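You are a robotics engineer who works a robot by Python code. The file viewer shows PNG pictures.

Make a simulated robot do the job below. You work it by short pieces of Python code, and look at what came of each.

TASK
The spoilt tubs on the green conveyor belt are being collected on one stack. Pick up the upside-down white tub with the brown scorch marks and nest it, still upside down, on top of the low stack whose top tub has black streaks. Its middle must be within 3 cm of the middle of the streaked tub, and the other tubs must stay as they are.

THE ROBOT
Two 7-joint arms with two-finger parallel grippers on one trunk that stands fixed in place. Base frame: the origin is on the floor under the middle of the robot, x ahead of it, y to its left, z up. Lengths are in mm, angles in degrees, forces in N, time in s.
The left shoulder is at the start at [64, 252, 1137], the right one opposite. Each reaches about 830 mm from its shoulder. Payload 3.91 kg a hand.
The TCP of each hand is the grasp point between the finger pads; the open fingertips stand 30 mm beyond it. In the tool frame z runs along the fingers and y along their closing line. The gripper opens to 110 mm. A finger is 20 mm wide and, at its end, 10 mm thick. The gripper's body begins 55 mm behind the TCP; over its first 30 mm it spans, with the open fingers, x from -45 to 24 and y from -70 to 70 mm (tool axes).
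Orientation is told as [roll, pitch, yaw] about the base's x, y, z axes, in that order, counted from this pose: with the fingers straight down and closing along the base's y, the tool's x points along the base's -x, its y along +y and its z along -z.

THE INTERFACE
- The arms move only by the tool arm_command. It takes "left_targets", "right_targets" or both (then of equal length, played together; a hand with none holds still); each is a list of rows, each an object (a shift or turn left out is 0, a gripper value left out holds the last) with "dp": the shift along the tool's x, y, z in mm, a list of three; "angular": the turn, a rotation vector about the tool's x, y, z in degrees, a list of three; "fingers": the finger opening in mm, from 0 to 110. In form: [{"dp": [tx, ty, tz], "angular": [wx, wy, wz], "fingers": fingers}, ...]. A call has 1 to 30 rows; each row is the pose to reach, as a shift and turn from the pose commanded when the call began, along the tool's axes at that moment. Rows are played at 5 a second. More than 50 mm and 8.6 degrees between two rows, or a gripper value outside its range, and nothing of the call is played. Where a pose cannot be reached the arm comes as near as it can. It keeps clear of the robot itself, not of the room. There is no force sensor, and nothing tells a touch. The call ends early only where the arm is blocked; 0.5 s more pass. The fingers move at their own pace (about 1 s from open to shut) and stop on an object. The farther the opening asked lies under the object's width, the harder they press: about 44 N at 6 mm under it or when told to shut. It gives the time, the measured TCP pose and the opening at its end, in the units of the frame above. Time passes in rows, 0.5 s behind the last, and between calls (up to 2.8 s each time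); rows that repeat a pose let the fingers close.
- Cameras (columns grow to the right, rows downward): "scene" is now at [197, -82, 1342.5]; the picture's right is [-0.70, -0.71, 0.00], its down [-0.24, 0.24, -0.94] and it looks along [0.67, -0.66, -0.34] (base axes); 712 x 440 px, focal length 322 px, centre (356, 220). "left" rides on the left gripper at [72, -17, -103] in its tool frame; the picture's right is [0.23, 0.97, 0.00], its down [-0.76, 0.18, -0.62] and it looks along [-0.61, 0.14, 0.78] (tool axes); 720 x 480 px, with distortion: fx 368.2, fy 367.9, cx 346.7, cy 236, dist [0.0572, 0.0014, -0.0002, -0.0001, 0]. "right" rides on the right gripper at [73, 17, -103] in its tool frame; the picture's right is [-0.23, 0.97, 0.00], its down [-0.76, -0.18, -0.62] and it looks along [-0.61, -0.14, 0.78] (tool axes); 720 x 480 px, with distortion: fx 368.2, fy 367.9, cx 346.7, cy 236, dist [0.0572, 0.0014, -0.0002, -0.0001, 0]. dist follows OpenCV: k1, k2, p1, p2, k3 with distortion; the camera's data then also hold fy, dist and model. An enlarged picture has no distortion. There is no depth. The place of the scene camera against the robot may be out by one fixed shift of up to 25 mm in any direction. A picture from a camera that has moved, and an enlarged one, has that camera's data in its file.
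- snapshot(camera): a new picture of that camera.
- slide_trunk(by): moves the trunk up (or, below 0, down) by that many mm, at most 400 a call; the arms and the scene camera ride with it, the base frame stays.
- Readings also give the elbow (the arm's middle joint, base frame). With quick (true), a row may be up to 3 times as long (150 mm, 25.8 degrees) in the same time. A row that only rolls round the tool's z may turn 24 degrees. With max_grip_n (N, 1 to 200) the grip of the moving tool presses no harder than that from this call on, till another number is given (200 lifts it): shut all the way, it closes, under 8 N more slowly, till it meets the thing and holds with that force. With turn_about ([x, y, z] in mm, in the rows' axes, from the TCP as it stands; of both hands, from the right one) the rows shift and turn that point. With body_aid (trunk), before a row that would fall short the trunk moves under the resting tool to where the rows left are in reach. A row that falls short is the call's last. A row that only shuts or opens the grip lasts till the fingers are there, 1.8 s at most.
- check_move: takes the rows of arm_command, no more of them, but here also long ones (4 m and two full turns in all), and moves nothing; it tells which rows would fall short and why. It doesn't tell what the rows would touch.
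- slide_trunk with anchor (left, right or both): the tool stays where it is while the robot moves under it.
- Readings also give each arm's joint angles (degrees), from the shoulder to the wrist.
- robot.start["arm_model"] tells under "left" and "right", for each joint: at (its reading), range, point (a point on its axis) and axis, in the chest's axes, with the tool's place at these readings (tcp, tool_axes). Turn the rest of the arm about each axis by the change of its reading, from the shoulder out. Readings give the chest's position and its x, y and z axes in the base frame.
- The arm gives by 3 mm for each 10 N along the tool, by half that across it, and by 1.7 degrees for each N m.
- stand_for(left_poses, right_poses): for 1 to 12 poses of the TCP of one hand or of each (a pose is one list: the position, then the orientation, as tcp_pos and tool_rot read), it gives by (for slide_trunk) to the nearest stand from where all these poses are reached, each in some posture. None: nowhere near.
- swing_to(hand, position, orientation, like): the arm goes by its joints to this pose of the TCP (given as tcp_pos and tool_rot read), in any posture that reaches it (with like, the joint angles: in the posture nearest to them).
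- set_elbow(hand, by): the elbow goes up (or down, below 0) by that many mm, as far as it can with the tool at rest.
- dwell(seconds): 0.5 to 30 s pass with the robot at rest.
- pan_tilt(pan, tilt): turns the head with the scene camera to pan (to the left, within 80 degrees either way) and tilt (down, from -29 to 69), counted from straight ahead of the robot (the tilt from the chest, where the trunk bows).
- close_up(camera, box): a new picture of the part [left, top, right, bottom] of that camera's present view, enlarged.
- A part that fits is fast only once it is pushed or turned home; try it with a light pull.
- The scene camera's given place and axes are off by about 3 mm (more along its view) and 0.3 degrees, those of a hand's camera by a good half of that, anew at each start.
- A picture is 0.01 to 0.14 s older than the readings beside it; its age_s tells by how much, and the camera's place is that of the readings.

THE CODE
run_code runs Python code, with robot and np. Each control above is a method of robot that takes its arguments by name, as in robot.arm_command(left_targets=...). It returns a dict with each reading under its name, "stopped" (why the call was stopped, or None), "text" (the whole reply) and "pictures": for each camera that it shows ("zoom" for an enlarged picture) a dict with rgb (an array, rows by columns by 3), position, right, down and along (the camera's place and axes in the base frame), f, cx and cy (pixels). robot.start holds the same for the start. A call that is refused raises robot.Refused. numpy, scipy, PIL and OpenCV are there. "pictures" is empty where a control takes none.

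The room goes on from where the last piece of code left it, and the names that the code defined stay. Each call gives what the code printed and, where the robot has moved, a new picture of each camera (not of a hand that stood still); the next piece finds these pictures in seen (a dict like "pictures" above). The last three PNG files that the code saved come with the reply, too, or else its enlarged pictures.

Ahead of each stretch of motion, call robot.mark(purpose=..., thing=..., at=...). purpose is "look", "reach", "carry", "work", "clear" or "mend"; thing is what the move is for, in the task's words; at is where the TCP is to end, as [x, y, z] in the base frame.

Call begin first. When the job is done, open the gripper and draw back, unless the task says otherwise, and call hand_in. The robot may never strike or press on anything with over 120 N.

Request:
begin()

```text
The code runs in /workdir/runs/start0.
time: 0.0
left_tcp_pos: [364.9, -31.1, 1304.8]
left_tool_rot: [-0.1, 0.0, 0.0]
left_grip_width: 110.0
left_joint angles: [154.5, 2.3, -71.8, 74.3, -55.3, 115.2, -93.7]
left_elbow: [321.3, 236.3, 1348.1]
right_tcp_pos: [228.0, -285.4, 1343.4]
right_tool_rot: [0.0, 0.0, 0.0]
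right_grip_width: 110.1
right_joint angles: [35.4, 132.6, 48.2, 106.8, -24.4, 114.9, -130.0]
right_elbow: [50.5, -482.5, 1378.0]
trunk travel left (down, up): [-400.0, 114.0]
chest position: [45.7, -0.2, 1144.9]
chest axes: [[0.8926, 0.0002, -0.4508], [-0.0002, 1.0, 0.0], [0.4508, 0.0001, 0.8926]]
head pan, tilt: [-44.7, 20.1]
at 0 s; pictures: scene, right, left
```

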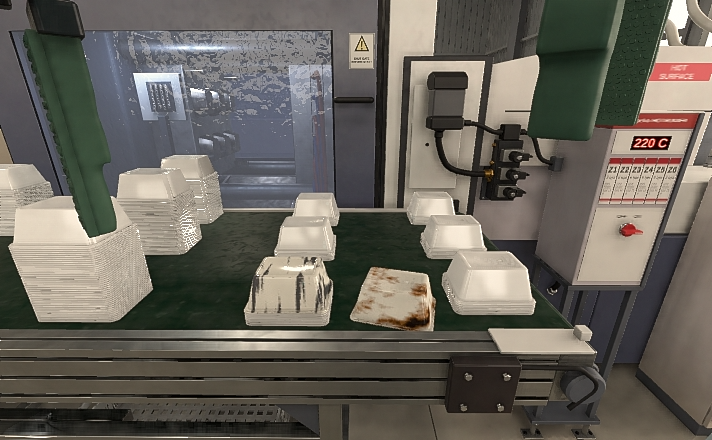

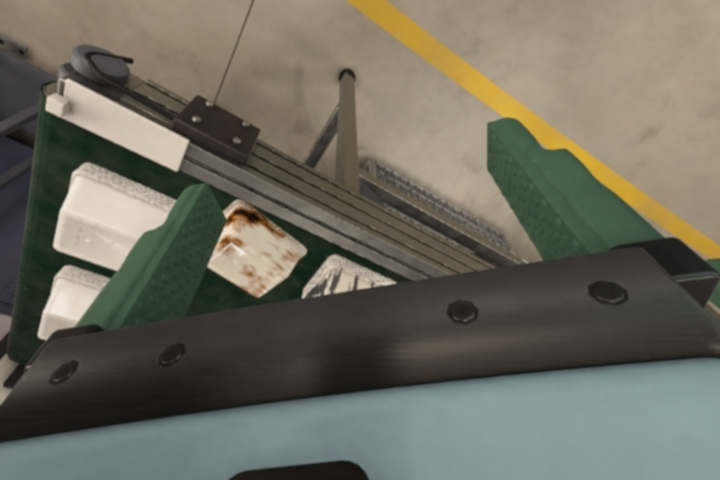

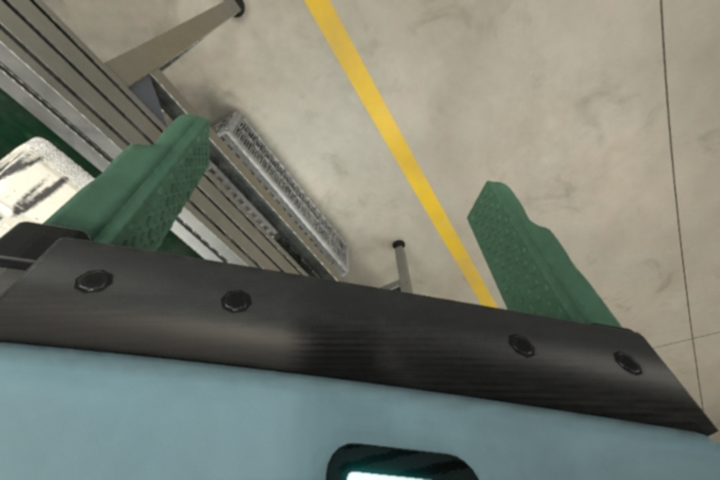

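```python
import numpy as np
print(robot.start.keys())
for k,v in robot.start['pictures'].items():
    print(k,{a:b for a,b in v.items() if a!='rgb'})
print(robot.start['arm_model'])
z1=robot.close_up(camera='scene',box=[230,235,450,345])
z2=robot.close_up(camera='scene',box=[340,250,450,340])
z3=robot.close_up(camera='right',box=[180,170,400,320])
for z in (z1,z2,z3):
    print({a:b for a,b in z['pictures']['zoom'].items() if a!='rgb'}, z['pictures']['zoom']['rgb'].shape)
```

```text
dict_keys(['stopped', 'text', 'time', 'left_tcp_pos', 'left_tool_rot', 'left_grip_width', 'left_joint angles', 'left_elbow', 'right_tcp_pos', 'right_tool_rot', 'right_grip_width', 'right_joint angles', 'right_elbow', 'trunk travel left (down, up)', 'chest position', 'chest axes', 'head pan, tilt', 'pictures', 'arm_model'])
scene {'position': array([ 197. ,  -82. , 1342.5]), 'right': array([-0.7032, -0.711 ,  0.    ]), 'down': array([-0.2438,  0.2411, -0.9394]), 'along': array([ 0.6679, -0.6606, -0.3429]), 'f': 321.8, 'cx': 356.0, 'cy': 220.0, 'age_s': 0.046}
right {'position': array([ 156.2, -267.9, 1445.9]), 'right': array([2.258e-01, 9.742e-01, 6.000e-04]), 'down': array([ 0.7612, -0.1769,  0.6239]), 'along': array([ 0.6079, -0.1404, -0.7815]), 'f': 368.2, 'cx': 346.7, 'cy': 236.0, 'fy': 367.9, 'dist': array([ 0.0572,  0.0014, -0.0002, -0.0001,  0.    ]), 'model': 'radial', 'age_s': 0.044}
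left {'position': array([ 292. ,  -48.8, 1406.4]), 'right': array([-2.267e-01,  9.739e-01, -7.000e-04]), 'down': array([0.7608, 0.1776, 0.6243]), 'along': array([ 0.6081,  0.141 , -0.7812]), 'f': 368.2, 'cx': 346.7, 'cy': 236.0, 'fy': 367.9, 'dist': array([ 0.0572,  0.0014, -0.0002, -0.0001,  0.    ]), 'model': 'radial', 'age_s': 0.038}
{'left': {'at': [154.49, 2.29, -71.77, 74.34, -55.31, 115.17, -93.71], 'range': [[-66.0, 170.0], [-23.0, 147.0], [-147.0, 147.0], [2.0, 144.0], [-164.0, 164.0], [-115.0, 115.0], [-172.0, 172.0]], 'point': [[20.0, 182.0, 0.0], [20.0, 252.0, 0.0], [63.0, 256.0, 90.0], [155.2, 236.8, 305.2], [156.1, 156.9, 369.8], [126.8, -31.8, 454.6], [151.7, -31.8, 405.6]], 'axis': [[0.0, -1.0, 0.0], [-0.9025, 0.0, 0.4307], [-0.4303, -0.0399, -0.9018], [0.8626, -0.3125, -0.3978], [0.1399, 0.903, -0.4062], [0.8906, 0.0645, 0.4501], [-0.4511, 0.0003, 0.8925]], 'slides': [False, False, False, False, False, False, False], 'tcp': [212.5, -31.8, 285.1], 'tool_axes': [[-0.8925, 0.0002, -0.4511], [0.0003, 1.0, -0.0002], [0.4511, -0.0003, -0.8925]]}, 'right': {'at': [35.38, 132.58, 48.17, 106.76, -24.41, 114.92, -129.97], 'range': [[-66.0, 170.0], [-23.0, 147.0], [-147.0, 147.0], [2.0, 144.0], [-164.0, 164.0], [-115.0, 115.0], [-172.0, 172.0]], 'point': [[20.0, -182.0, 0.0], [20.0, -252.0, 0.0], [-19.1, -325.5, 55.1], [-103.6, -482.0, 208.6], [-80.5, -430.4, 294.5], [-11.7, -285.2, 428.0], [13.1, -285.2, 378.9]], 'axis': [[0.0, -1.0, 0.0], [-0.8154, 0.0, -0.5789], [-0.3917, -0.7364, 0.5516], [-0.8919, 0.4512, -0.031], [0.3294, 0.6951, 0.639], [-0.6842, 0.6421, -0.3458], [0.4513, 0.0003, -0.8924]], 'slides': [False, False, False, False, False, False, False], 'tcp': [74.1, -285.2, 258.4], 'tool_axes': [[-0.8924, -0.0003, -0.4513], [-0.0004, 1.0, 0.0001], [0.4513, 0.0003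, -0.8924]]}}
{'position': array([ 197. ,  -82. , 1342.5]), 'right': array([-0.7032, -0.711 ,  0.    ]), 'down': array([-0.2438,  0.2411, -0.9394]), 'along': array([ 0.6679, -0.6606, -0.3429]), 'f': 1041.5, 'cx': 407.8, 'cy': -6.5, 'age_s': 0.046} (440, 712, 3)
{'position': array([ 197. ,  -82. , 1342.5]), 'right': array([-0.7032, -0.711 ,  0.    ]), 'down': array([-0.2438,  0.2411, -0.9394]), 'along': array([ 0.6679, -0.6606, -0.3429]), 'f': 1573.4, 'cx': 165.3, 'cy': -146.7, 'age_s': 0.046} (440, 712, 3)
{'position': array([ 156.2, -267.9, 1445.9]), 'right': array([2.258e-01, 9.742e-01, 6.000e-04]), 'down': array([ 0.7612, -0.1769,  0.6239]), 'along': array([ 0.6079, -0.1404, -0.7815]), 'f': 1187.0, 'cx': 539.7, 'cy': 212.0, 'age_s': 0.044} (482, 720, 3)
at 0 s; pictures: 002_zoom.png, 003_zoom.png, 004_zoom.png
```

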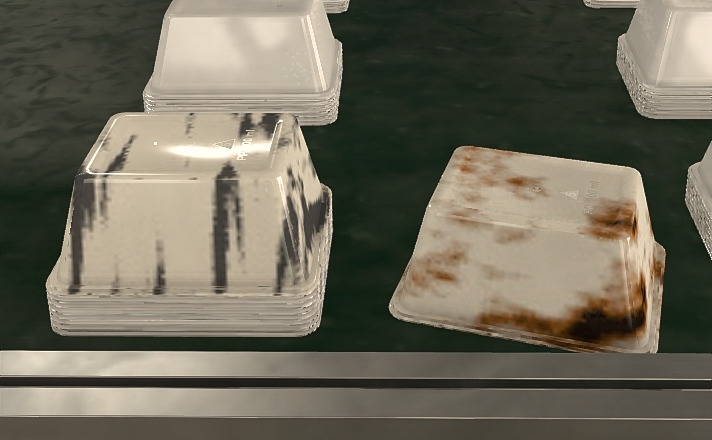

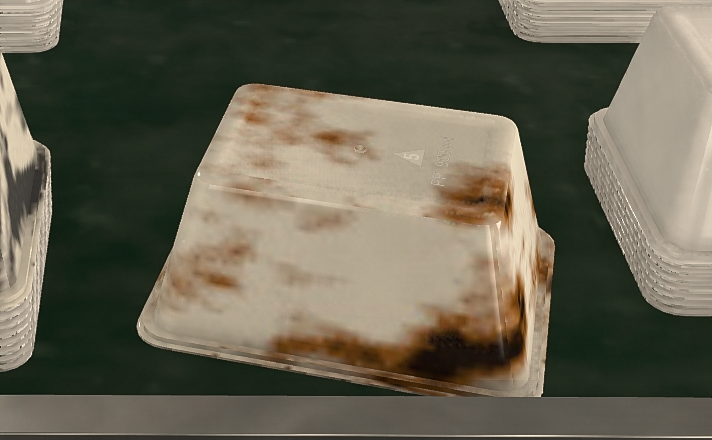

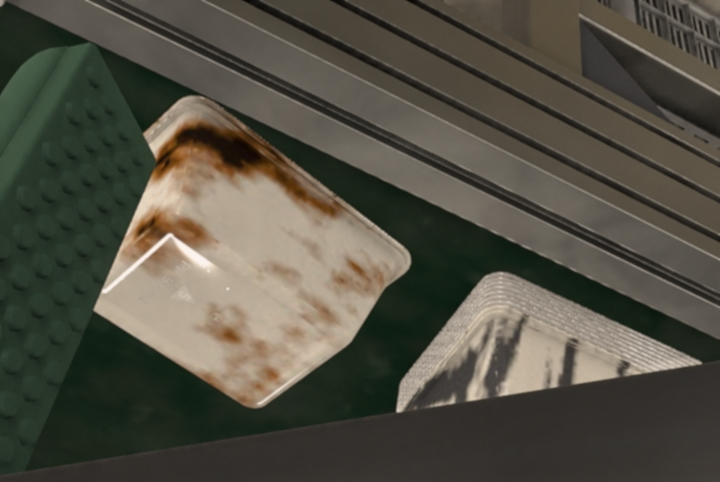

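```python
def ray(p,u,v):
    if 'dist' in p and p.get('dist') is not None and np.any(p['dist']):
        import cv2
        K=np.array([[p['f'],0,p['cx']],[0,p['fy'],p['cy']],[0,0,1.]])
        x,y=cv2.undistortPoints(np.array([[[u,v]]],float),K,np.array(p['dist']))[0,0]
    else:
        x=(u-p['cx'])/p['f'];y=(v-p['cy'])/p['f']
    d=p['along']+x*p['right']+y*p['down']
    return np.array(p['position'],float),d/np.linalg.norm(d)
def tri(*rs):
    A=np.zeros((3,3));b=np.zeros(3)
    for o,d in rs:
        M=np.eye(3)-np.outer(d,d);A+=M;b+=M@o
    X=np.linalg.solve(A,b)
    return X.round(1),[round(float(np.linalg.norm(np.cross(X-o,d))),1) for o,d in rs]
def onz(p,u,v,z):
    o,d=ray(p,u,v);return o+d*(z-o[2])/d[2]
def proj(p,X):
    X=np.atleast_2d(X)-p['position']
    x=X@p['right']/(X@p['along']);y=X@p['down']/(X@p['along'])
    if 'dist' in p and p.get('dist') is not None:
        r2=x*x+y*y;k=1+p['dist'][0]*r2+p['dist'][1]*r2*r2
        x=x*k;y=y*k
    return np.c_[x*p['f']+p['cx'],y*p.get('fy',p['f'])+p['cy']]
Z1,Z2,Z3=[z['pictures']['zoom'] for z in (z1,z2,z3)]
print('top NR',tri(ray(Z2,499,224),ray(Z3,170,236)))
print('top FL',tri(ray(Z2,243,84),ray(Z3,255,407)))
print('top NL',tri(ray(Z2,200,176),ray(Z3,350,342)))
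print('dot',tri(ray(Z2,360,149),ray(Z3,217,317)))
print('tri',tri(ray(Z2,411,156),ray(Z3,183,294)))
print('rim NL',tri(ray(Z2,138,332),ray(Z3,411,262)))
print('stack NR bottom',tri(ray(Z1,318,333),ray(Z3,497,272)))
z4=robot.close_up(camera='left',box=[0,120,150,250])
z5=robot.close_up(camera='scene',box=[235,245,345,335])
z6=robot.close_up(camera='right',box=[20,40,260,340])
Z4,Z5,Z6=[z['pictures']['zoom'] for z in (z4,z5,z6)]
```

```text
top NR (array([ 463.5, -517. , 1017.5]), [0.6, 0.6])
top FL (array([ 589. , -521.2, 1020.4]), [5.5, 5.5])
top NL (array([ 552.2, -456. , 1021.1]), [4.4, 4.4])
dot (array([ 521.8, -514.9, 1020.6]), [4.9, 4.9])
tri (array([ 504.5, -525.4, 1020.1]), [5.3, 5.3])
rim NL (array([ 560. , -431.4,  958.5]), [5.3, 5.3])
stack NR bottom (array([ 573.3, -386.9,  961.2]), [3.6, 3.6])
at 0 s; pictures: 005_zoom.png, 006_zoom.png, 007_zoom.png
```

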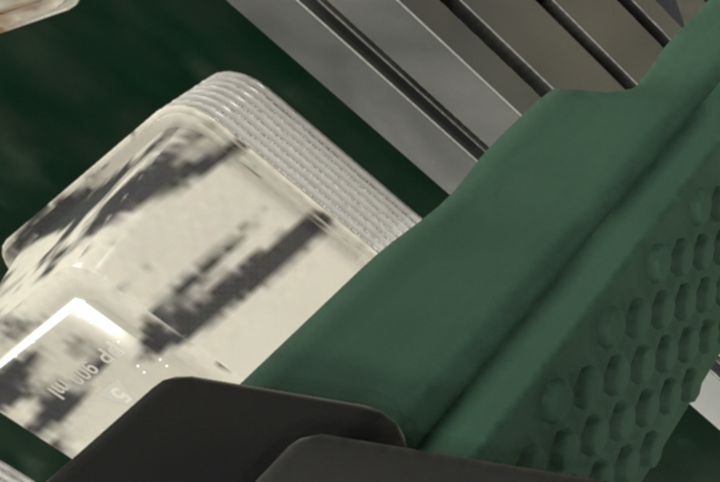

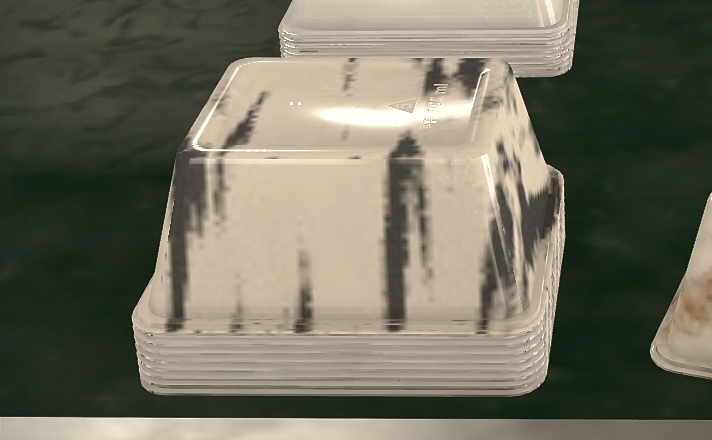

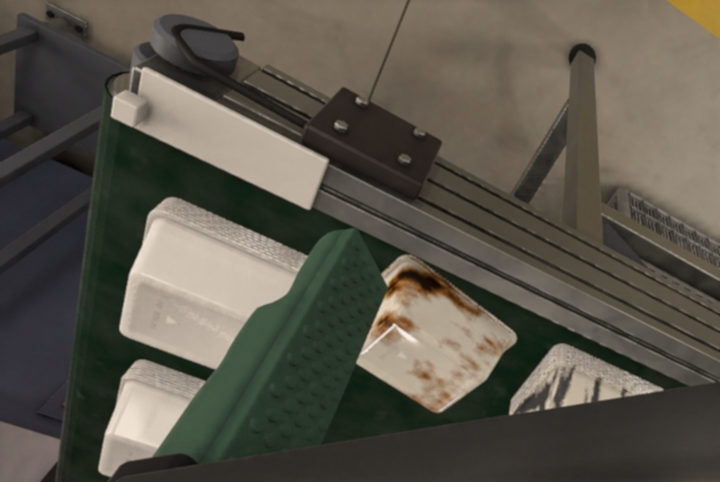

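```python
from scipy.optimize import least_squares
S0=robot.start['pictures']['scene']
z7=robot.close_up(camera='scene',box=[435,315,605,420]);Z7=z7['pictures']['zoom']
z8=robot.close_up(camera='right',box=[285,235,405,315]);Z8=z8['pictures']['zoom']
print(tri(ray(Z4,322,217),ray(Z3,572,342)))
print(tri(ray(Z4,237,148),ray(Z3,522,318)))
print(tri(ray(Z4,76,2),ray(Z3,411,262)))
```

```text
(array([ 629.5, -358.1,  960. ]), [1.4, 1.4])
(array([ 607. , -382.2,  958.1]), [0.9, 0.9])
(array([ 575.1, -440.4,  932.6]), [0.4, 0.4])
at 0 s; pictures: 008_zoom.png, 009_zoom.png
```

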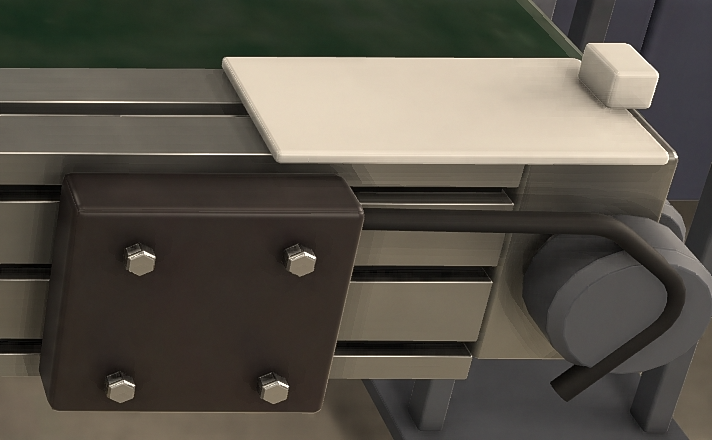

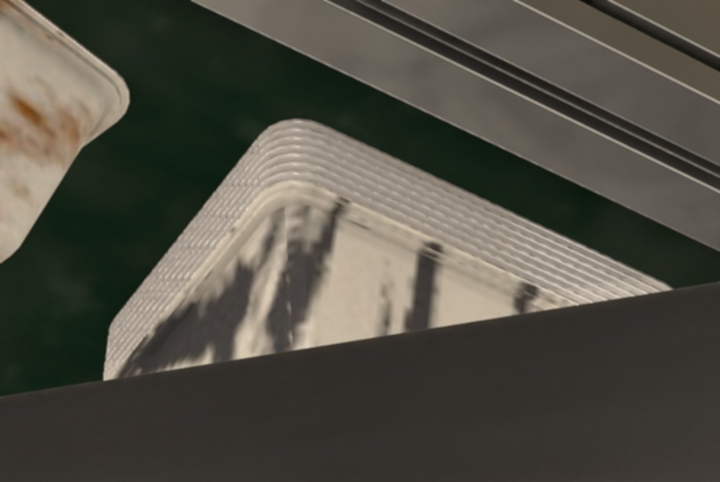

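```python
obs=[
 [(Z5,396,330,1),(Z4,324,215,0),(Z8,434,245,0)],
 [(Z5,483,331,1),(Z4,239,146,0),(Z8,343,201,0)],
 [(Z5,304,331,1),(Z8,530,286,0)],
 [(Z2,139,333,1),(Z4,76,2,0),(Z8,128,98,0)],
 [(Z2,360,149,1),(Z3,217,317,0)],
 [(Z2,411,156,1),(Z3,183,294,0)],
 [(Z7,141,261,1),(Z6,404,160,0)],
 [(Z7,300,262,1),(Z6,341,127,0)],
 [(Z7,120,388,1),(Z6,420,133,0)],
 [(Z7,273,389,1),(Z6,362,101,0)],
 [(Z7,277,158,1),(Z6,329,159,0)],
 [(Z7,223,59,1),(Z6,311,209,0)],
 [(Z5,402,108,1),(Z4,118,393,0)],
]
def sh(p,s):
    q=dict(p);q['position']=p['position']+s;return q
def res(x):
    s=x[:3];r=[]
    for i,o in enumerate(obs):
        X=x[3+3*i:6+3*i]
        for p,u,v,sc in o:
            oo,d=ray(p,u,v)
            if sc: oo=oo+s
            r+=list(np.cross(X-oo,d))
    r+=list(s/15)
    return np.array(r)
x0=np.r_[0,0,0,np.concatenate([tri(*[ray(p,u,v) for p,u,v,_ in o])[0] for o in obs])]
R=least_squares(res,x0);SH=R.x[:3];print(SH,np.abs(R.fun).max())
print(R.x[3:].reshape(-1,3).round(1))
```

```text
[ -1.67504405   1.96706738 -15.56005663] 1.0373371086295338
[[ 627.3 -356.4  961.2]
 [ 603.9 -379.6  960.8]
 [ 652.2 -331.6  961.3]
 [ 575.4 -441.2  931.5]
 [ 536.8 -528.9  995.4]
 [ 519.1 -540.2  994.5]
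 [ 349.5 -482.5  919.3]
 [ 307.3 -525.   919. ]
 [ 349.2 -480.6  856.4]
 [ 306.8 -523.9  855.1]
 [ 323.1 -532.9  951.6]
 [ 362.4 -571.2  954.1]
 [ 665.9 -392.  1028.2]]
at 0 s; pictures: none, as the robot has not moved
```

```python
from PIL import Image,ImageDraw
Z1c,Z2c,Z5c,S0c=[sh(p,SH) for p in (Z1,Z2,Z5,S0)]
def rect(P):
    P=np.array(P);c=P.mean(0)
    a=(P[0]-P[1]+P[3]-P[2])/2;b=(P[3]-P[0]+P[2]-P[1])/2
    print(P.round(1).tolist());print(' centre',c.round(1),'L',np.linalg.norm(a).round(1),np.degrees(np.arctan2(a[1],a[0])).round(1),'W',np.linalg.norm(b).round(1),np.degrees(np.arctan2(b[1],b[0])).round(1))
# order: NL NR FR FL (edge-line intersections)
rect([onz(Z2c,u,v,995) for u,v in [(192,181),(507,226),(514,116),(241,81)]])
rect([onz(Z5c,u,v,1026) for u,v in [(176,157),(491,158),(510,58),(234,58)]])
for n,uv,z in [('rimNL',(131,341),931),('rimFR',(556,232),931),('rimNR',(541,404),931)]:
    print(n,onz(Z2c,*uv,z).round(1))
for n,uv,z in [('rimNL',(125,332),961),('rimNR',(549,334),961),('rimFR',(565,167),961)]:
    print(n,onz(Z5c,*uv,z).round(1))
for n,uv in [('right stack NL',(454,314)),('right stack FL',(442,290)),('right stack NR',(533,315)),('behind streak NL',(275,258)),('behind streak NR',(334,260)),('tall NR',(118,321)),('tall FR',(153,290))]:
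    print(n,onz(S0c,*uv,930).round(1))
print('rail',onz(S0c,300,330,950),onz(S0c,480,331,950))
```

```text
[[568.3, -463.7, 995.0], [463.9, -525.0, 995.0], [508.4, -596.7, 995.0], [610.4, -537.5, 995.0]]
 centre [ 537.8 -530.7  995. ] L 119.5 30.3 W 84.7 -59.3
[[696.9, -310.7, 1026.0], [613.2, -394.3, 1026.0], [673.2, -452.0, 1026.0], [755.6, -368.6, 1026.0]]
 centre [ 684.7 -381.4 1026. ] L 117.7 45.1 W 82.9 -44.2
rimNL [ 574.8 -436.2  931. ]
rimFR [ 497.7 -622.2  931. ]
rimNR [ 439.7 -519.8  931. ]
rimNL [ 698.9 -283.1  961. ]
rimNR [ 585.  -396.5  961. ]
rimFR [ 673.6 -481.   961. ]
right stack NL [ 441.3 -598.8  930. ]
right stack FL [ 505. -659.  930.]
right stack NR [ 329.2 -707.5  930. ]
behind streak NL [ 909.1 -476.4  930. ]
behind streak NR [ 787.4 -582.6  930. ]
tall NR [ 887.1 -116.8  930. ]
tall FR [ 963.1 -195.8  930. ]
rail [ 596.63025354 -338.01419647  950.        ] [ 372.13698997 -561.23595669  950.        ]
at 0 s; pictures: none, as the robot has not moved
```

```python
from scipy.spatial.transform import Rotation as Rot, Slerp
R0=np.diag([-1.,1,-1])
def Rm(rpy): return Rot.from_euler('xyz',rpy,degrees=True).as_matrix()@R0
def rows_from(p0,rpy0,poses,f=None):
    A=Rm(rpy0);out=[]
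    for i,(p,rpy) in enumerate(poses):
        r={'dp':(A.T@(np.array(p)-p0)).round(2).tolist(),'angular':np.degrees(Rot.from_matrix(A.T@Rm(rpy)).as_rotvec()).round(3).tolist()}
        if f is not None: r['fingers']=float(f[i] if hasattr(f,'__len__') else f)
        out.append(r)
    return out
def bez(ctrl,r0,r1,n,ease=True):
    from math import comb
    ctrl=np.array(ctrl,float);k=len(ctrl)-1
    T=np.linspace(0,1,400)
    P=sum(comb(k,i)*(T**i*(1-T)**(k-i))[:,None]*ctrl[i] for i in range(k+1))
    s=np.r_[0,np.cumsum(np.linalg.norm(np.diff(P,axis=0),axis=1))];s/=s[-1]
    out=[]
    for j in range(1,n+1):
        u=j/n
        if ease: u=0.35*u+0.65*(3*u*u-2*u**3)
        out.append((np.array([np.interp(u,s,P[:,a]) for a in range(3)]),np.array(r0)+(np.array(r1)-np.array(r0))*u))
    return out
p0=np.array(robot.start['right_tcp_pos']);r0=robot.start['right_tool_rot']
TUB=np.array([537.8,-530.7,995]);yawT=30.3
STK=np.array([684.7,-381.4,1026]);yawS=45.1
pre=TUB+Rm([0,0,yawT])[:,0]*25+[0,0,80]
path=bez([p0,[pre[0]-40,pre[1]+30,1260],pre],r0,[0,0,yawT],14)
rows=rows_from(p0,r0,path)
print(pre)
print(robot.check_move(right_targets=rows)['text'])
more=[(TUB,[0,0,yawT]),(TUB+[0,0,125],[0,0,yawT]),(STK+[0,0,95],[0,0,yawS]),(STK+[0,0,4],[0,0,yawS]),(STK+[-30,0,130],[0,0,yawS])]
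print(robot.check_move(right_targets=rows_from(p0,r0,path+more))['text'])
```

```text
[ 516.21511123 -543.3131906  1075.        ]
right hand would fall short: row 8, 9, 10, 11, 12, 13, 14 (row 8: joint 6, 7 at its end (1 is at the shoulder); short by 24.0 mm and 2.0 degrees; another posture of the arm reaches the last pose; with body_aid the robot looks for a place from which the rows are in reach)
right hand would fall short: row 8, 9, 10, 11, 12, 13, 14, 15, 16, 17, 18, 19 (row 8: joint 6, 7 at its end (1 is at the shoulder); short by 24.0 mm and 2.0 degrees; another posture of the arm reaches the last pose; with body_aid the robot looks for a place from which the rows are in reach)
at 0 s; pictures: scene
```

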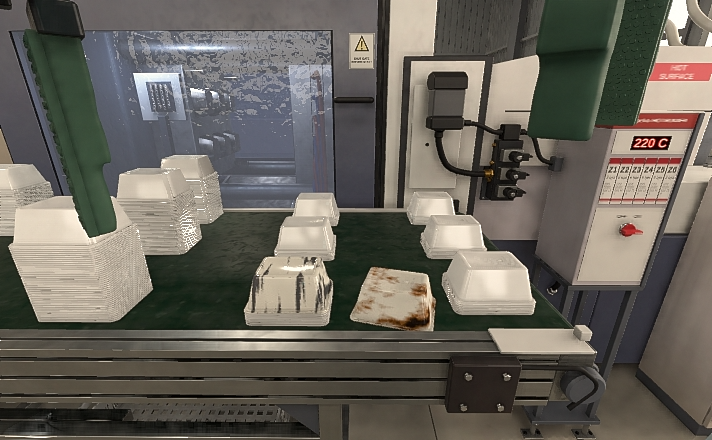

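```python
AM=robot.start['arm_model']
CP=np.array(robot.start['chest position']);CA=np.array(robot.start['chest axes']).T
def fk(h,q,CP=CP,CA=CA):
    m=AM[h];Rr=np.eye(3);t=np.zeros(3);pts=[]
    for i in range(7):
        a=np.array(m['axis'][i]);a=a/np.linalg.norm(a);p=np.array(m['point'][i])
        pts.append(CP+CA@(Rr@p+t))
        Ri=Rot.from_rotvec(a*np.radians(q[i]-m['at'][i])).as_matrix()
        t=t+Rr@(p-Ri@p);Rr=Rr@Ri
    return CP+CA@(Rr@np.array(m['tcp'])+t),CA@Rr@np.array(m['tool_axes']).T,pts
def ik(h,p,rpy,q0,w=0.02,CP=CP):
    lo,hi=np.array(AM[h]['range']).T;Rt=Rm(rpy)
    def f(q):
        P,Rr,_=fk(h,q,CP)
        return np.r_[P-p,5*np.degrees(Rot.from_matrix(Rt.T@Rr).as_rotvec()),w*(q-q0)]
    r=least_squares(f,np.clip(q0,lo+.01,hi-.01),bounds=(lo,hi))
    return r.x,np.linalg.norm(r.fun[:6])
qR=np.array(robot.start['right_joint angles']);qL=np.array(robot.start['left_joint angles'])
print(fk('right',qR)[:2])
rng=np.random.default_rng(0)
np.set_printoptions(suppress=True,linewidth=160)
for h,q00 in (('right',qR),):
  lo,hi=np.array(AM[h]['range']).T
  for yw in (0,-180):
    print(h,yw)
    sols=[]
    for k in range(25):
        q,e=ik(h,TUB,[0,0,yawT+yw],q00 if k==0 else rng.uniform(lo,hi),w=0.005)
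        if e<1: sols.append(q)
    for q in sorted(sols,key=lambda q:np.abs(q-q00).max()):
        q2,e2=ik(h,STK+[0,0,90],[0,0,yawS+yw],q)
        print(q.round(0),'elbow',fk(h,q)[2][3].round(0),'->',q2.round(0),round(e2,1))
```

```text
(array([ 228.20064349, -285.13089083, 1342.10931573]), array([[-1.00000056e+00, -1.66864059e-03,  1.05881255e-03],
       [-1.68083313e-03,  9.99998625e-01, -2.92941265e-04],
       [-1.05823415e-03, -3.25857604e-04, -1.00000187e+00]]))
right 0
[ 154.   11.  141.   72. -152.  -61.  -77.] elbow [ 336. -334. 1311.] -> [ 136.    8.  143.   11. -147.  -99.  -60.] 11.6
[ 128.   -4.   98.   72. -102.  -87.  -98.] elbow [ 392. -258. 1195.] -> [ 133.    6.   96.   11. -101. -103.  -63.] 11.6
[-55. 115.  87.  72.  92. -95. -23.] elbow [ 230. -541. 1158.] -> [ -48.  147.   90.   43.   92. -102.  -35.] 34.2
[105.   0.  62.  72. 112. 112.  84.] elbow [ 392. -280. 1079.] -> [130.   7.  62.  11. 114. 106. 118.] 11.7
[103.   1.  60.  72. 114. 113.  85.] elbow [ 390. -283. 1074.] -> [130.   7.  61.  11. 115. 106. 118.] 11.7
[ 107.   64.  -66.   72.   81. -103.  -23.] elbow [ 236. -538. 1119.] -> [ 131.   16.  -74.   11.   72. -106.  -51.] 11.6
[  90.   56.  -34.   72.   64. -115.  -27.] elbow [ 253. -519. 1067.] -> [ 129.   15.  -50.   11.   48. -108.  -53.] 11.6
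[  90.   56.  -34.   72.   64. -115.  -27.] elbow [ 253. -519. 1067.] -> [ 129.   15.  -50.   11.   48. -108.  -53.] 11.6
[  90.   56.  -34.   72.   64. -115.  -27.] elbow [ 253. -519. 1067.] -> [ 129.   15.  -49.   11.   48. -108.  -53.] 11.6
[-16. 147.  -7.  72. -21.  59. 132.] elbow [ 275. -436. 1317.] -> [-48. 147.  90.  43. -87. 102. 145.] 34.3
[ 156.   56. -147.   72.  -62.   76.  152.] elbow [ 235. -518. 1244.] -> [ 136.   15. -133.   11.  -50.  100.  128.] 11.7
[ 156.   56. -147.   72.  -62.   76.  152.] elbow [ 235. -518. 1244.] -> [ 136.   15. -133.   11.  -50.  100.  128.] 11.7
[  90.   56.  -34.   72. -116.  115.  153.] elbow [ 253. -519. 1067.] -> [ 129.   15.  -50.   11. -131.  108.  128.] 11.7
[-31. 120.  48.  72. -71.  82. 155.] elbow [ 231. -530. 1216.] -> [-48. 147.  90.  43. -88. 102. 145.] 34.3
[-32. 120.  49.  72. -72.  83. 155.] elbow [ 231. -530. 1216.] -> [-48. 147.  90.  43. -88. 102. 145.] 34.3
right -180
[-16. 141.   1.  72. -33.  62. -41.] elbow [ 263. -460. 1306.] -> [-48. 147.  90.  43. -88. 102. -35.] 34.4
[-16. 141.   2.  72. -34.  63. -41.] elbow [ 261. -463. 1304.] -> [-48. 147.  90.  43. -88. 102. -35.] 34.4
[-19. 131.  18.  72. -51.  70. -32.] elbow [ 244. -497. 1274.] -> [-48. 147.  90.  43. -88. 102. -35.] 34.4
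[  90.   56.  -34.   72. -116.  115.  -27.] elbow [ 253. -519. 1067.] -> [ 129.   15.  -50.   11. -131.  108.  -52.] 11.8
[  90.   56.  -34.   72. -116.  115.  -27.] elbow [ 253. -519. 1067.] -> [ 129.   15.  -50.   11. -131.  108.  -52.] 11.8
[-32. 119.  50.  72. -72.  83. -25.] elbow [ 230. -531. 1213.] -> [-48. 147.  90.  43. -88. 102. -35.] 34.4
[-35. 118.  55.  72. -75.  85. -24.] elbow [ 230. -534. 1205.] -> [-48. 147.  90.  43. -88. 102. -35.] 34.4
[109.  64. -69.  72. -98. 102. -23.] elbow [ 236. -538. 1123.] -> [ 131.   16.  -76.   11. -105.  105.  -51.] 11.8
[142.   1. 121.  72.  54.  71. -91.] elbow [ 370. -285. 1266.] -> [135.   7. 121.  11.  54. 101. -62.] 11.8
[116.  -4.  80.  72.  93.  99. -99.] elbow [ 398. -260. 1139.] -> [131.   6.  80.  11.  95. 104. -63.] 11.8
[ 136.   64. -111.   72.  -81.   90.  -23.] elbow [ 229. -539. 1183.] -> [ 134.   16. -105.   11.  -77.  103.  -51.] 11.8
[ 113.   -3.   76.   72.  -82. -102.   82.] elbow [ 397. -263. 1123.] -> [ 131.    6.   75.   11.  -79. -105.  117.] 11.7
[ 102.    2.   58.   72.  -64. -115.   86.] elbow [ 389. -287. 1067.] -> [ 129.    7.   57.   11.  -61. -107.  118.] 11.7
[-16. 147.  -7.  72. 159. -59. 132.] elbow [ 275. -436. 1317.] -> [ -48.  147.   90.   43.   92. -102.  145.] 34.3
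[-16. 147.  -7.  72. 159. -59. 132.] elbow [ 275. -436. 1317.] -> [ -48.  147.   90.   43.   92. -102.  145.] 34.3
[-16. 142.  -0.  72. 150. -62. 137.] elbow [ 265. -456. 1308.] -> [ -48.  147.   90.   43.   92. -102.  145.] 34.3
[  90.   56.  -34.   72.   64. -115.  153.] elbow [ 253. -519. 1067.] -> [ 129.   15.  -49.   11.   48. -108.  127.] 11.7
[ 153.   58. -141.   72.  114.  -79.  154.] elbow [ 233. -524. 1233.] -> [ 135.   16. -127.   11.  124. -101.  128.] 11.7
[  92.   58.  -39.   72.   67. -113.  154.] elbow [ 249. -524. 1076.] -> [ 129.   16.  -54.   11.   53. -107.  128.] 11.7
[ 107.   63.  -66.   72.   81. -103.  157.] elbow [ 236. -538. 1118.] -> [ 131.   16.  -73.   11.   72. -106.  129.] 11.7
[ -66.  116.  103.   72.   86. -100.  157.] elbow [ 233. -540. 1134.] -> [ -48.  147.   90.   43.   92. -102.  145.] 34.3
at 0 s; pictures: none, as the robot has not moved
```

```python
for yw in (0,-180):
    P=[[*pre,0,0,yawT+yw],[*TUB,0,0,yawT+yw],[*(TUB+[0,0,115]),0,0,yawT+yw],[*(STK+[0,0,85]),0,0,yawS+yw],[*(STK+[0,0,4]),0,0,yawS+yw]]
    P=[[float(a) for a in p] for p in P]
    r=robot.stand_for(right_poses=P);print(yw,r['text'])
for yw in (-180,):
    path=bez([p0,[pre[0]-40,pre[1]+30,1260],pre],r0,[0,0,yawT+yw],20)
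    more=[(TUB,[0,0,yawT+yw]),(TUB+[0,0,115],[0,0,yawT+yw]),(STK+[0,0,85],[0,0,yawS+yw]),(STK+[0,0,4],[0,0,yawS+yw])]
    print(robot.check_move(right_targets=rows_from(p0,r0,path+more))['text'])
print(fk('right',qR)[2])
```

```text
0 by: None
-180 by: None
right hand would fall short: row 23, 24 (row 23: joint 2 at its end (1 is at the shoulder); short by 62.0 mm and 4.0 degrees; another posture of the arm reaches the last pose; with body_aid the robot looks for a place from which the rows are in reach)
[array([  63.5884, -182.196 , 1135.884 ]), array([  63.6024, -252.196 , 1135.884 ]), array([  53.5283606 , -325.67472752, 1202.71438718]), array([  47.25075212, -482.1084432 , 1377.87876957]), array([ 106.52650613, -430.39821906, 1444.11474243]), array([ 227.97189484, -285.01824677, 1532.17278863]), array([ 228.00284132, -285.05088571, 1477.16630701])]
at 0 s; pictures: scene
```

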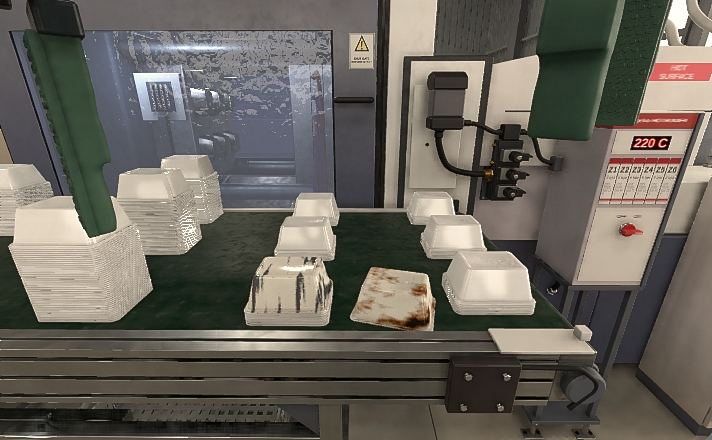

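```python
def ori(yaw,th,flip):
    # lean th: wrist toward -long axis
    return [0,-th,yaw] if not flip else [0,th,yaw-180]
print(Rm(ori(30,20,0))[:,2],Rm(ori(30,20,1))[:,2])
for flip in (0,1):
  for th in (15,20,25,30,35,40):
    o=ori(yawT,th,flip);os_=ori(yawS,th,flip)
    pre_=TUB-Rm(o)[:,2]*85
    path=bez([p0,[pre_[0]-40,pre_[1]+30,1260],pre_],r0,o,16)
    more=[(TUB,o),(TUB+[0,0,115],o),((TUB+STK)/2+[0,0,105],ori(38,th,flip)),(STK+[0,0,85],os_),(STK+[0,0,4],os_)]
    t=robot.check_move(right_targets=rows_from(p0,r0,path+more))['text']
    print(flip,th,t[:230])
```

```text
[ 0.29619813  0.17101007 -0.93969262] [ 0.29619813  0.17101007 -0.93969262]
0 15 right hand would fall short: row 10, 11, 12, 13, 14, 15, 16, 17, 18, 19, 20, 21 (row 10: joint 6, 7 at its end (1 is at the shoulder); short by 37.0 mm and 3.0 degrees; another posture of the arm reaches the last pose; with body_a
0 20 right hand would fall short: row 10, 11, 12, 13, 14, 15, 16, 17, 18, 19, 20, 21 (row 10: joint 6, 7 at its end (1 is at the shoulder); short by 34.0 mm and 3.0 degrees; another posture of the arm reaches the last pose; with body_a
0 25 right hand would fall short: row 10, 11, 12, 13, 14, 15, 16, 17, 18, 19, 20, 21 (row 10: joint 6, 7 at its end (1 is at the shoulder); short by 30.0 mm and 3.0 degrees; another posture of the arm reaches the last pose; with body_a
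0 30 right hand would fall short: row 10, 11, 12, 13, 14, 15, 16, 17, 18, 19, 20, 21 (row 10: joint 6, 7 at its end (1 is at the shoulder); short by 30.0 mm and 3.0 degrees; another posture of the arm reaches the last pose; with body_a
0 35 right hand would fall short: row 10, 11, 12, 13, 14, 15, 16, 17, 18, 19, 20, 21 (row 10: joint 7 at its end (1 is at the shoulder); short by 35.0 mm and 3.0 degrees; another posture of the arm reaches the last pose; with body_aid 
0 40 right hand would fall short: row 9, 10, 11, 12, 13, 14, 15, 16, 17, 18, 19, 20, 21 (row 9: joint 7 at its end (1 is at the shoulder); short by 7.0 mm and 1.0 degrees; another posture of the arm reaches the last pose; with body_aid
1 15 right hand would fall short: row 20 (row 20: joint 2 at its end (1 is at the shoulder); short by 10.0 mm and 1.0 degrees; another posture of the arm reaches the last pose; with body_aid the robot looks for a place from which the r
1 20 every row is in reach
1 25 every row is in reach
1 30 every row is in reach
1 35 every row is in reach
1 40 every row is in reach
at 0 s; pictures: scene
```

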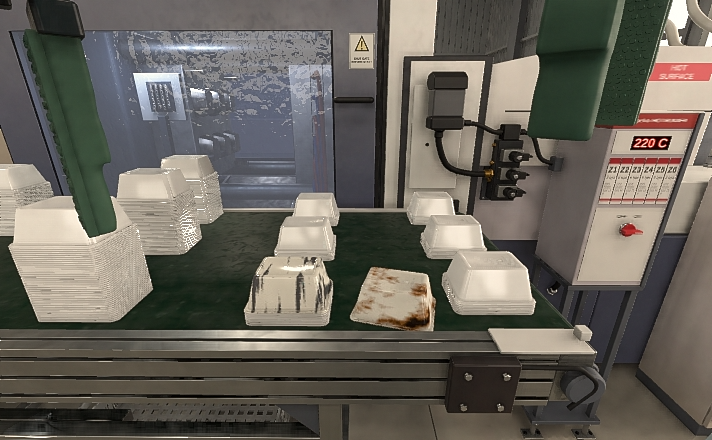

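```python
TH=22
oT=ori(yawT,TH,1)
pre=TUB-Rm(oT)[:,2]*85
path=bez([p0,[pre[0]-60,pre[1]+10,1270],pre],r0,oT,25)
rows=rows_from(p0,r0,path)
A=[Rm(r0)]+[Rm(o) for _,o in path]
print(max(np.degrees(Rot.from_matrix(A[i].T@A[i+1]).magnitude()) for i in range(len(path))))
os_=ori(yawS,TH,1)
more=[(TUB,oT),(TUB+[0,0,115],oT),(STK+[0,0,88],os_),(STK+[0,0,4],os_),(STK-Rm(os_)[:,2]*130,os_)]
t=robot.check_move(right_targets=rows_from(p0,r0,path+more))['text'];print(t)
if t.startswith('every'):
    robot.mark(purpose='reach',thing='upside-down white tub with brown scorch marks',at=pre.round(1).tolist())
    r=robot.arm_command(right_targets=rows);print(r['text'])
    cur=(pre,oT)
```

```text
8.016037799001882
every row is in reach
time: 5.4
left_tcp_pos: [365.0, -31.1, 1304.8]
left_tool_rot: [-0.1, 0.0, 0.0]
left_grip_width: 110.0
left_joint angles: [154.6, 2.3, -71.7, 74.2, -55.3, 115.3, -93.7]
left_elbow: [321.3, 236.3, 1348.1]
right_tcp_pos: [510.5, -544.6, 1072.8]
right_tool_rot: [-0.1, 22.0, -149.8]
right_grip_width: 110.1
right_joint angles: [8.6, 124.6, 0.2, 82.9, -38.6, 59.0, -42.2]
right_elbow: [150.4, -528.1, 1306.4]
right joints allow a turn about the tool's z of: [240.0, -140.0]
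trunk travel left (down, up): [-400.0, 114.0]
chest position: [45.7, -0.1, 1145.3]
chest axes: [[0.8921, 0.0, -0.4517], [0.0, 1.0, 0.0], [0.4517, 0.0, 0.8921]]
head pan, tilt: [-44.7, 20.1]
at 5 s; pictures: scene, right
```

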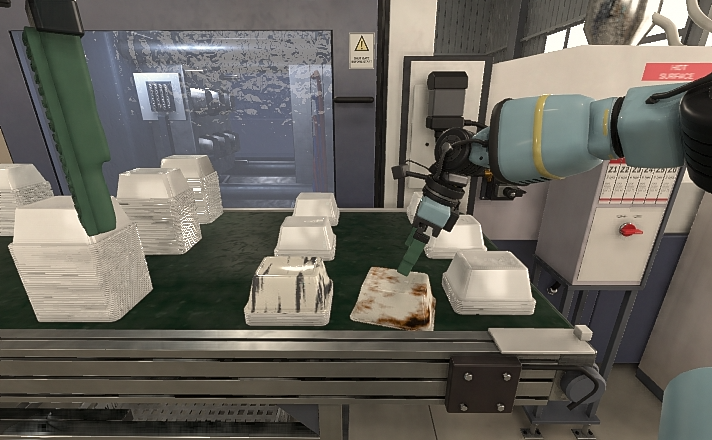

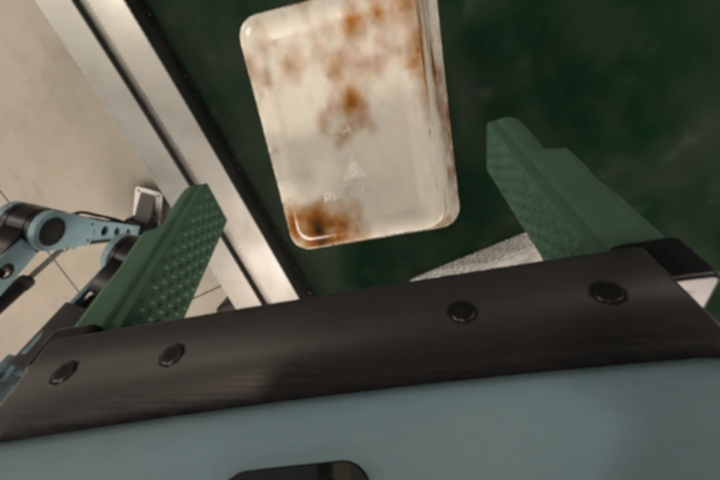

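```python
H1=seen['right']
def rr(c,yaw,L,W,z,rad=8,n=6):
    pts=[]
    for sx,sy,a0 in ((1,1,0),(-1,1,90),(-1,-1,180),(1,-1,270)):
        for a in np.radians(np.linspace(a0,a0+90,n)):
            pts.append([sx*(L/2-rad)+rad*np.cos(a),sy*(W/2-rad)+rad*np.sin(a)])
    pts=np.array(pts);t=np.radians(yaw);M=np.array([[np.cos(t),-np.sin(t)],[np.sin(t),np.cos(t)]])
    return np.c_[pts@M.T+np.array(c)[:2],np.full(len(pts),z)]
def overlay(p,curves,name,scale=2):
    im=Image.fromarray(np.asarray(p['rgb']).astype('uint8'));im=im.resize((im.width*scale,im.height*scale),Image.LANCZOS);d=ImageDraw.Draw(im)
    for C,col in curves:
        uv=(proj(p,C)+0.5)*scale;d.line([tuple(a) for a in uv]+[tuple(uv[0])],fill=col,width=1)
    im.save(name)
def tubc(c,yaw): return [(rr(c,yaw,118,84,c[2]),'cyan'),(rr(c,yaw,159,121,c[2]-64),'red')]
overlay(H1,tubc(TUB,yawT),'o1.png')
print('dot',tri(ray(Z2c,360,149),ray(Z3,217,317),ray(H1,345,131)))
print('tri',tri(ray(Z2c,411,156),ray(Z3,183,294),ray(H1,353,172)))
print('dot',tri(ray(Z3,217,317),ray(H1,345,131)),onz(H1,345,131,995))
```

```text
dot (array([ 534.9, -527.7,  997. ]), [0.9, 0.4, 1.0])
tri (array([ 516.4, -538.3,  997. ]), [1.5, 0.3, 1.3])
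dot (array([ 534.4, -527.9,  997.9]), [0.6, 0.6]) [ 533.94436439 -528.11855196  995.        ]
at 5 s; pictures: o1.png
```

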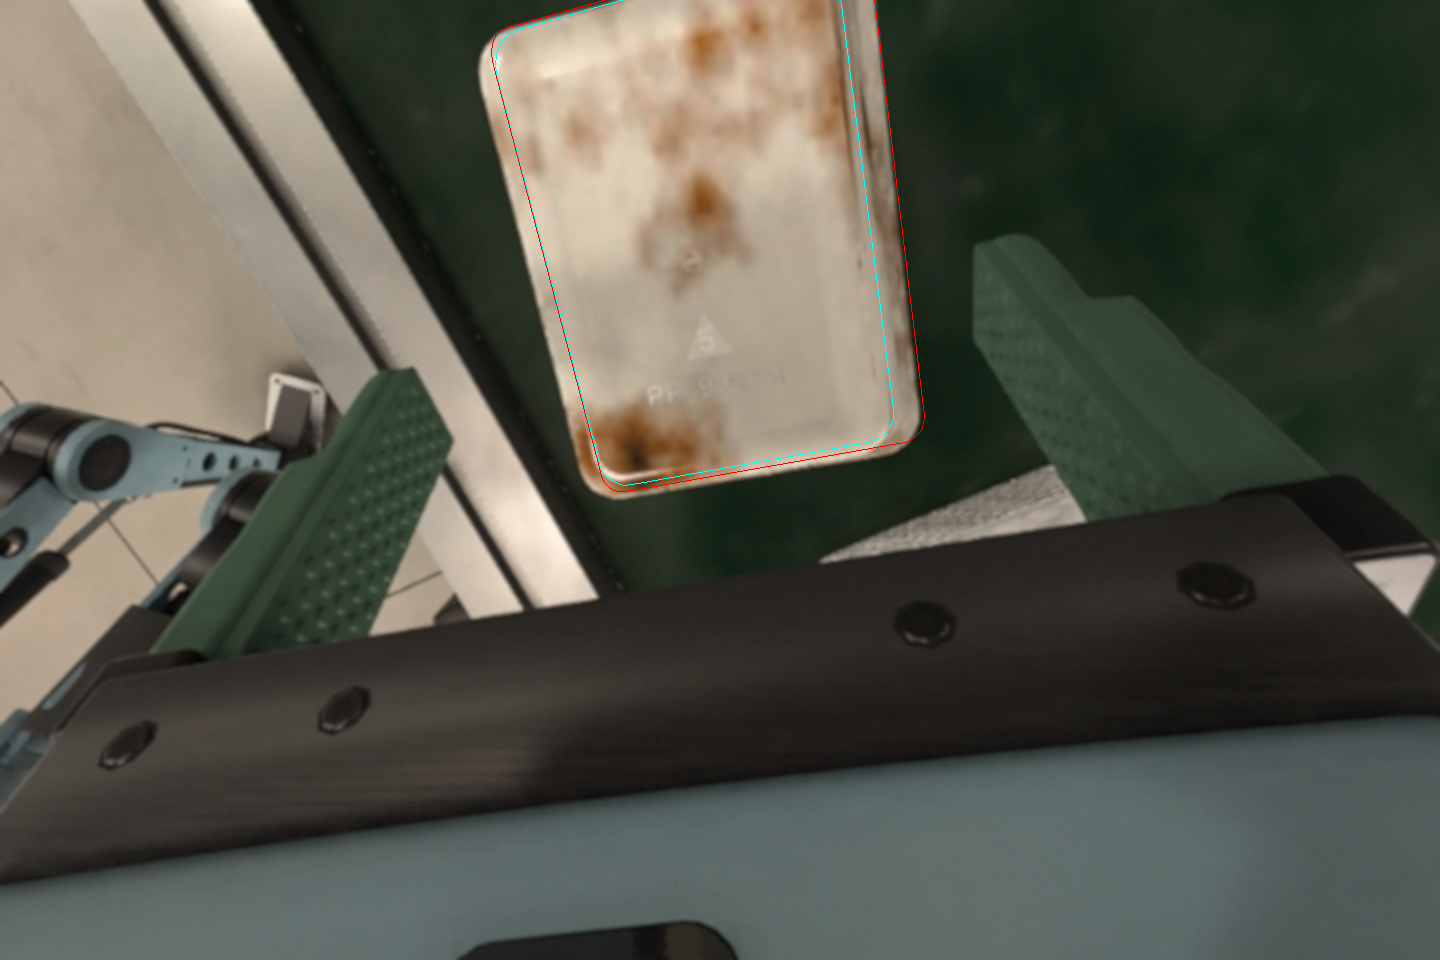

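```python
import cv2
from scipy import ndimage as ndi
def sdf(P,c,yaw,L,W,rad):
    t=np.radians(yaw);d=P[:,:2]-c[:2]
    a=np.abs(d@[np.cos(t),np.sin(t)])-(L/2-rad);b=np.abs(d@[-np.sin(t),np.cos(t)])-(W/2-rad)
    return np.hypot(np.maximum(a,0),np.maximum(b,0))+np.minimum(np.maximum(a,b),0)-rad
im=np.asarray(H1['rgb']).astype(float)
m=(im[...,0]>85);lab,_=ndi.label(m);mm=ndi.binary_fill_holes(lab==lab[131,345])
cn=max(cv2.findContours(mm.astype('uint8'),cv2.RETR_EXTERNAL,cv2.CHAIN_APPROX_NONE)[0],key=len)[:,0,:]
cn=cn[cn[:,1]>2]
for z in (931,934):
    P=np.array([onz(H1,u,v,z) for u,v in cn])
    R=least_squares(lambda x:sdf(P,x[:2],x[2],x[3],x[4],x[5]),[535,-528,30,160,122,12],loss='soft_l1',f_scale=0.5)
    print(z,R.x.round(1),np.std(R.fun).round(2))
```

```text
931 [ 534.2 -528.3   29.6  160.9  126.8   13.9] 0.24
934 [ 534.3 -528.5   29.6  159.1  125.3   13.8] 0.23
at 5 s; pictures: none, as the robot has not moved
```

```python
TUB=np.array([534.3,-528.4,997.]);yawT=29.6
oT=ori(yawT,TH,1)
la=lambda y:np.array([np.cos(np.radians(y)),np.sin(np.radians(y)),0])
G=TUB-3*la(yawT)+[0,0,4]
path=bez([cur[0],G-Rm(oT)[:,2]*45,G],cur[1],oT,7)
robot.mark(purpose='reach',thing='upside-down white tub with brown scorch marks',at=G.round(1).tolist())
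r=robot.arm_command(right_targets=rows_from(cur[0],cur[1],path));cur=(G,oT)
print(G,r['right_tcp_pos'],r['right_tool_rot'],r['stopped'])
Hopen=r['pictures'].get('right')
if r['stopped'] is None and np.linalg.norm(np.array(r['right_tcp_pos'])-G)<2.5:
    r=robot.arm_command(right_targets=[{'fingers':0}],max_grip_n=10);print(r['text'])
```

```text
[ 531.69151521 -529.8818256  1001.        ] [535.3, -529.6, 1001.4] [0.1, 21.8, -150.5] None
at 7 s; pictures: scene, right
```

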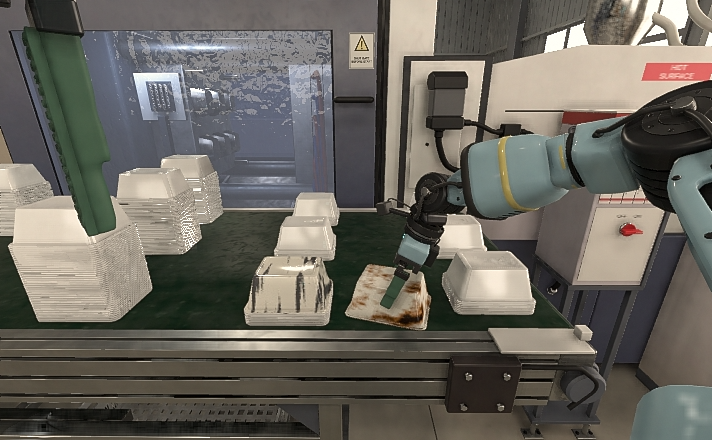

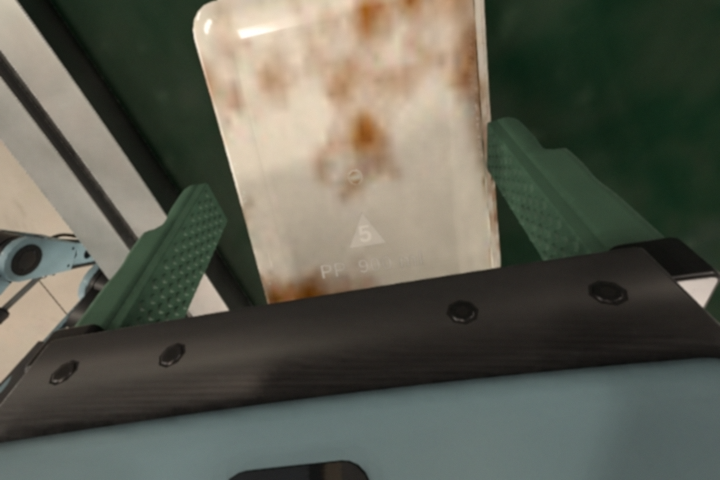

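```python
print(r['text'])
H2=seen['right']
za=robot.close_up(camera='scene',box=[340,250,450,340]);Za=sh(za['pictures']['zoom'],SH)
print(onz(H2,355,177,997),onz(H2,366,235,997), onz(H1,345,131,997),onz(H1,353,172,997))
overlay(H2,tubc(TUB,yawT),'o1.png')
overlay(Za,tubc(TUB,yawT),'o2.png')
```

```text
time: 7.3
left_tcp_pos: [364.9, -31.2, 1304.8]
left_tool_rot: [-0.1, 0.0, 0.0]
left_grip_width: 110.0
left_joint angles: [154.6, 2.3, -71.7, 74.2, -55.3, 115.3, -93.7]
left_elbow: [321.3, 236.3, 1348.1]
right_tcp_pos: [535.3, -529.6, 1001.4]
right_tool_rot: [0.1, 21.8, -150.5]
right_grip_width: 110.1
right_joint angles: [-3.7, 124.4, 4.2, 83.8, -39.2, 48.6, -40.8]
right_elbow: [186.2, -526.6, 1283.4]
right joints allow a turn about the tool's z of: [240.0, -140.0]
trunk travel left (down, up): [-400.0, 114.0]
chest position: [45.6, -0.2, 1145.3]
chest axes: [[0.8922, 0.0, -0.4517], [0.0, 1.0, 0.0001], [0.4517, -0.0001, 0.8922]]
head pan, tilt: [-44.7, 20.1]
[ 548.1531773  -528.17587072  997.        ] [ 529.52449669 -538.23716583  997.        ] [ 534.04422175 -528.28023466  997.        ] [ 515.3647867  -538.94659572  997.        ]
at 7 s; pictures: o1.png, o2.png
```

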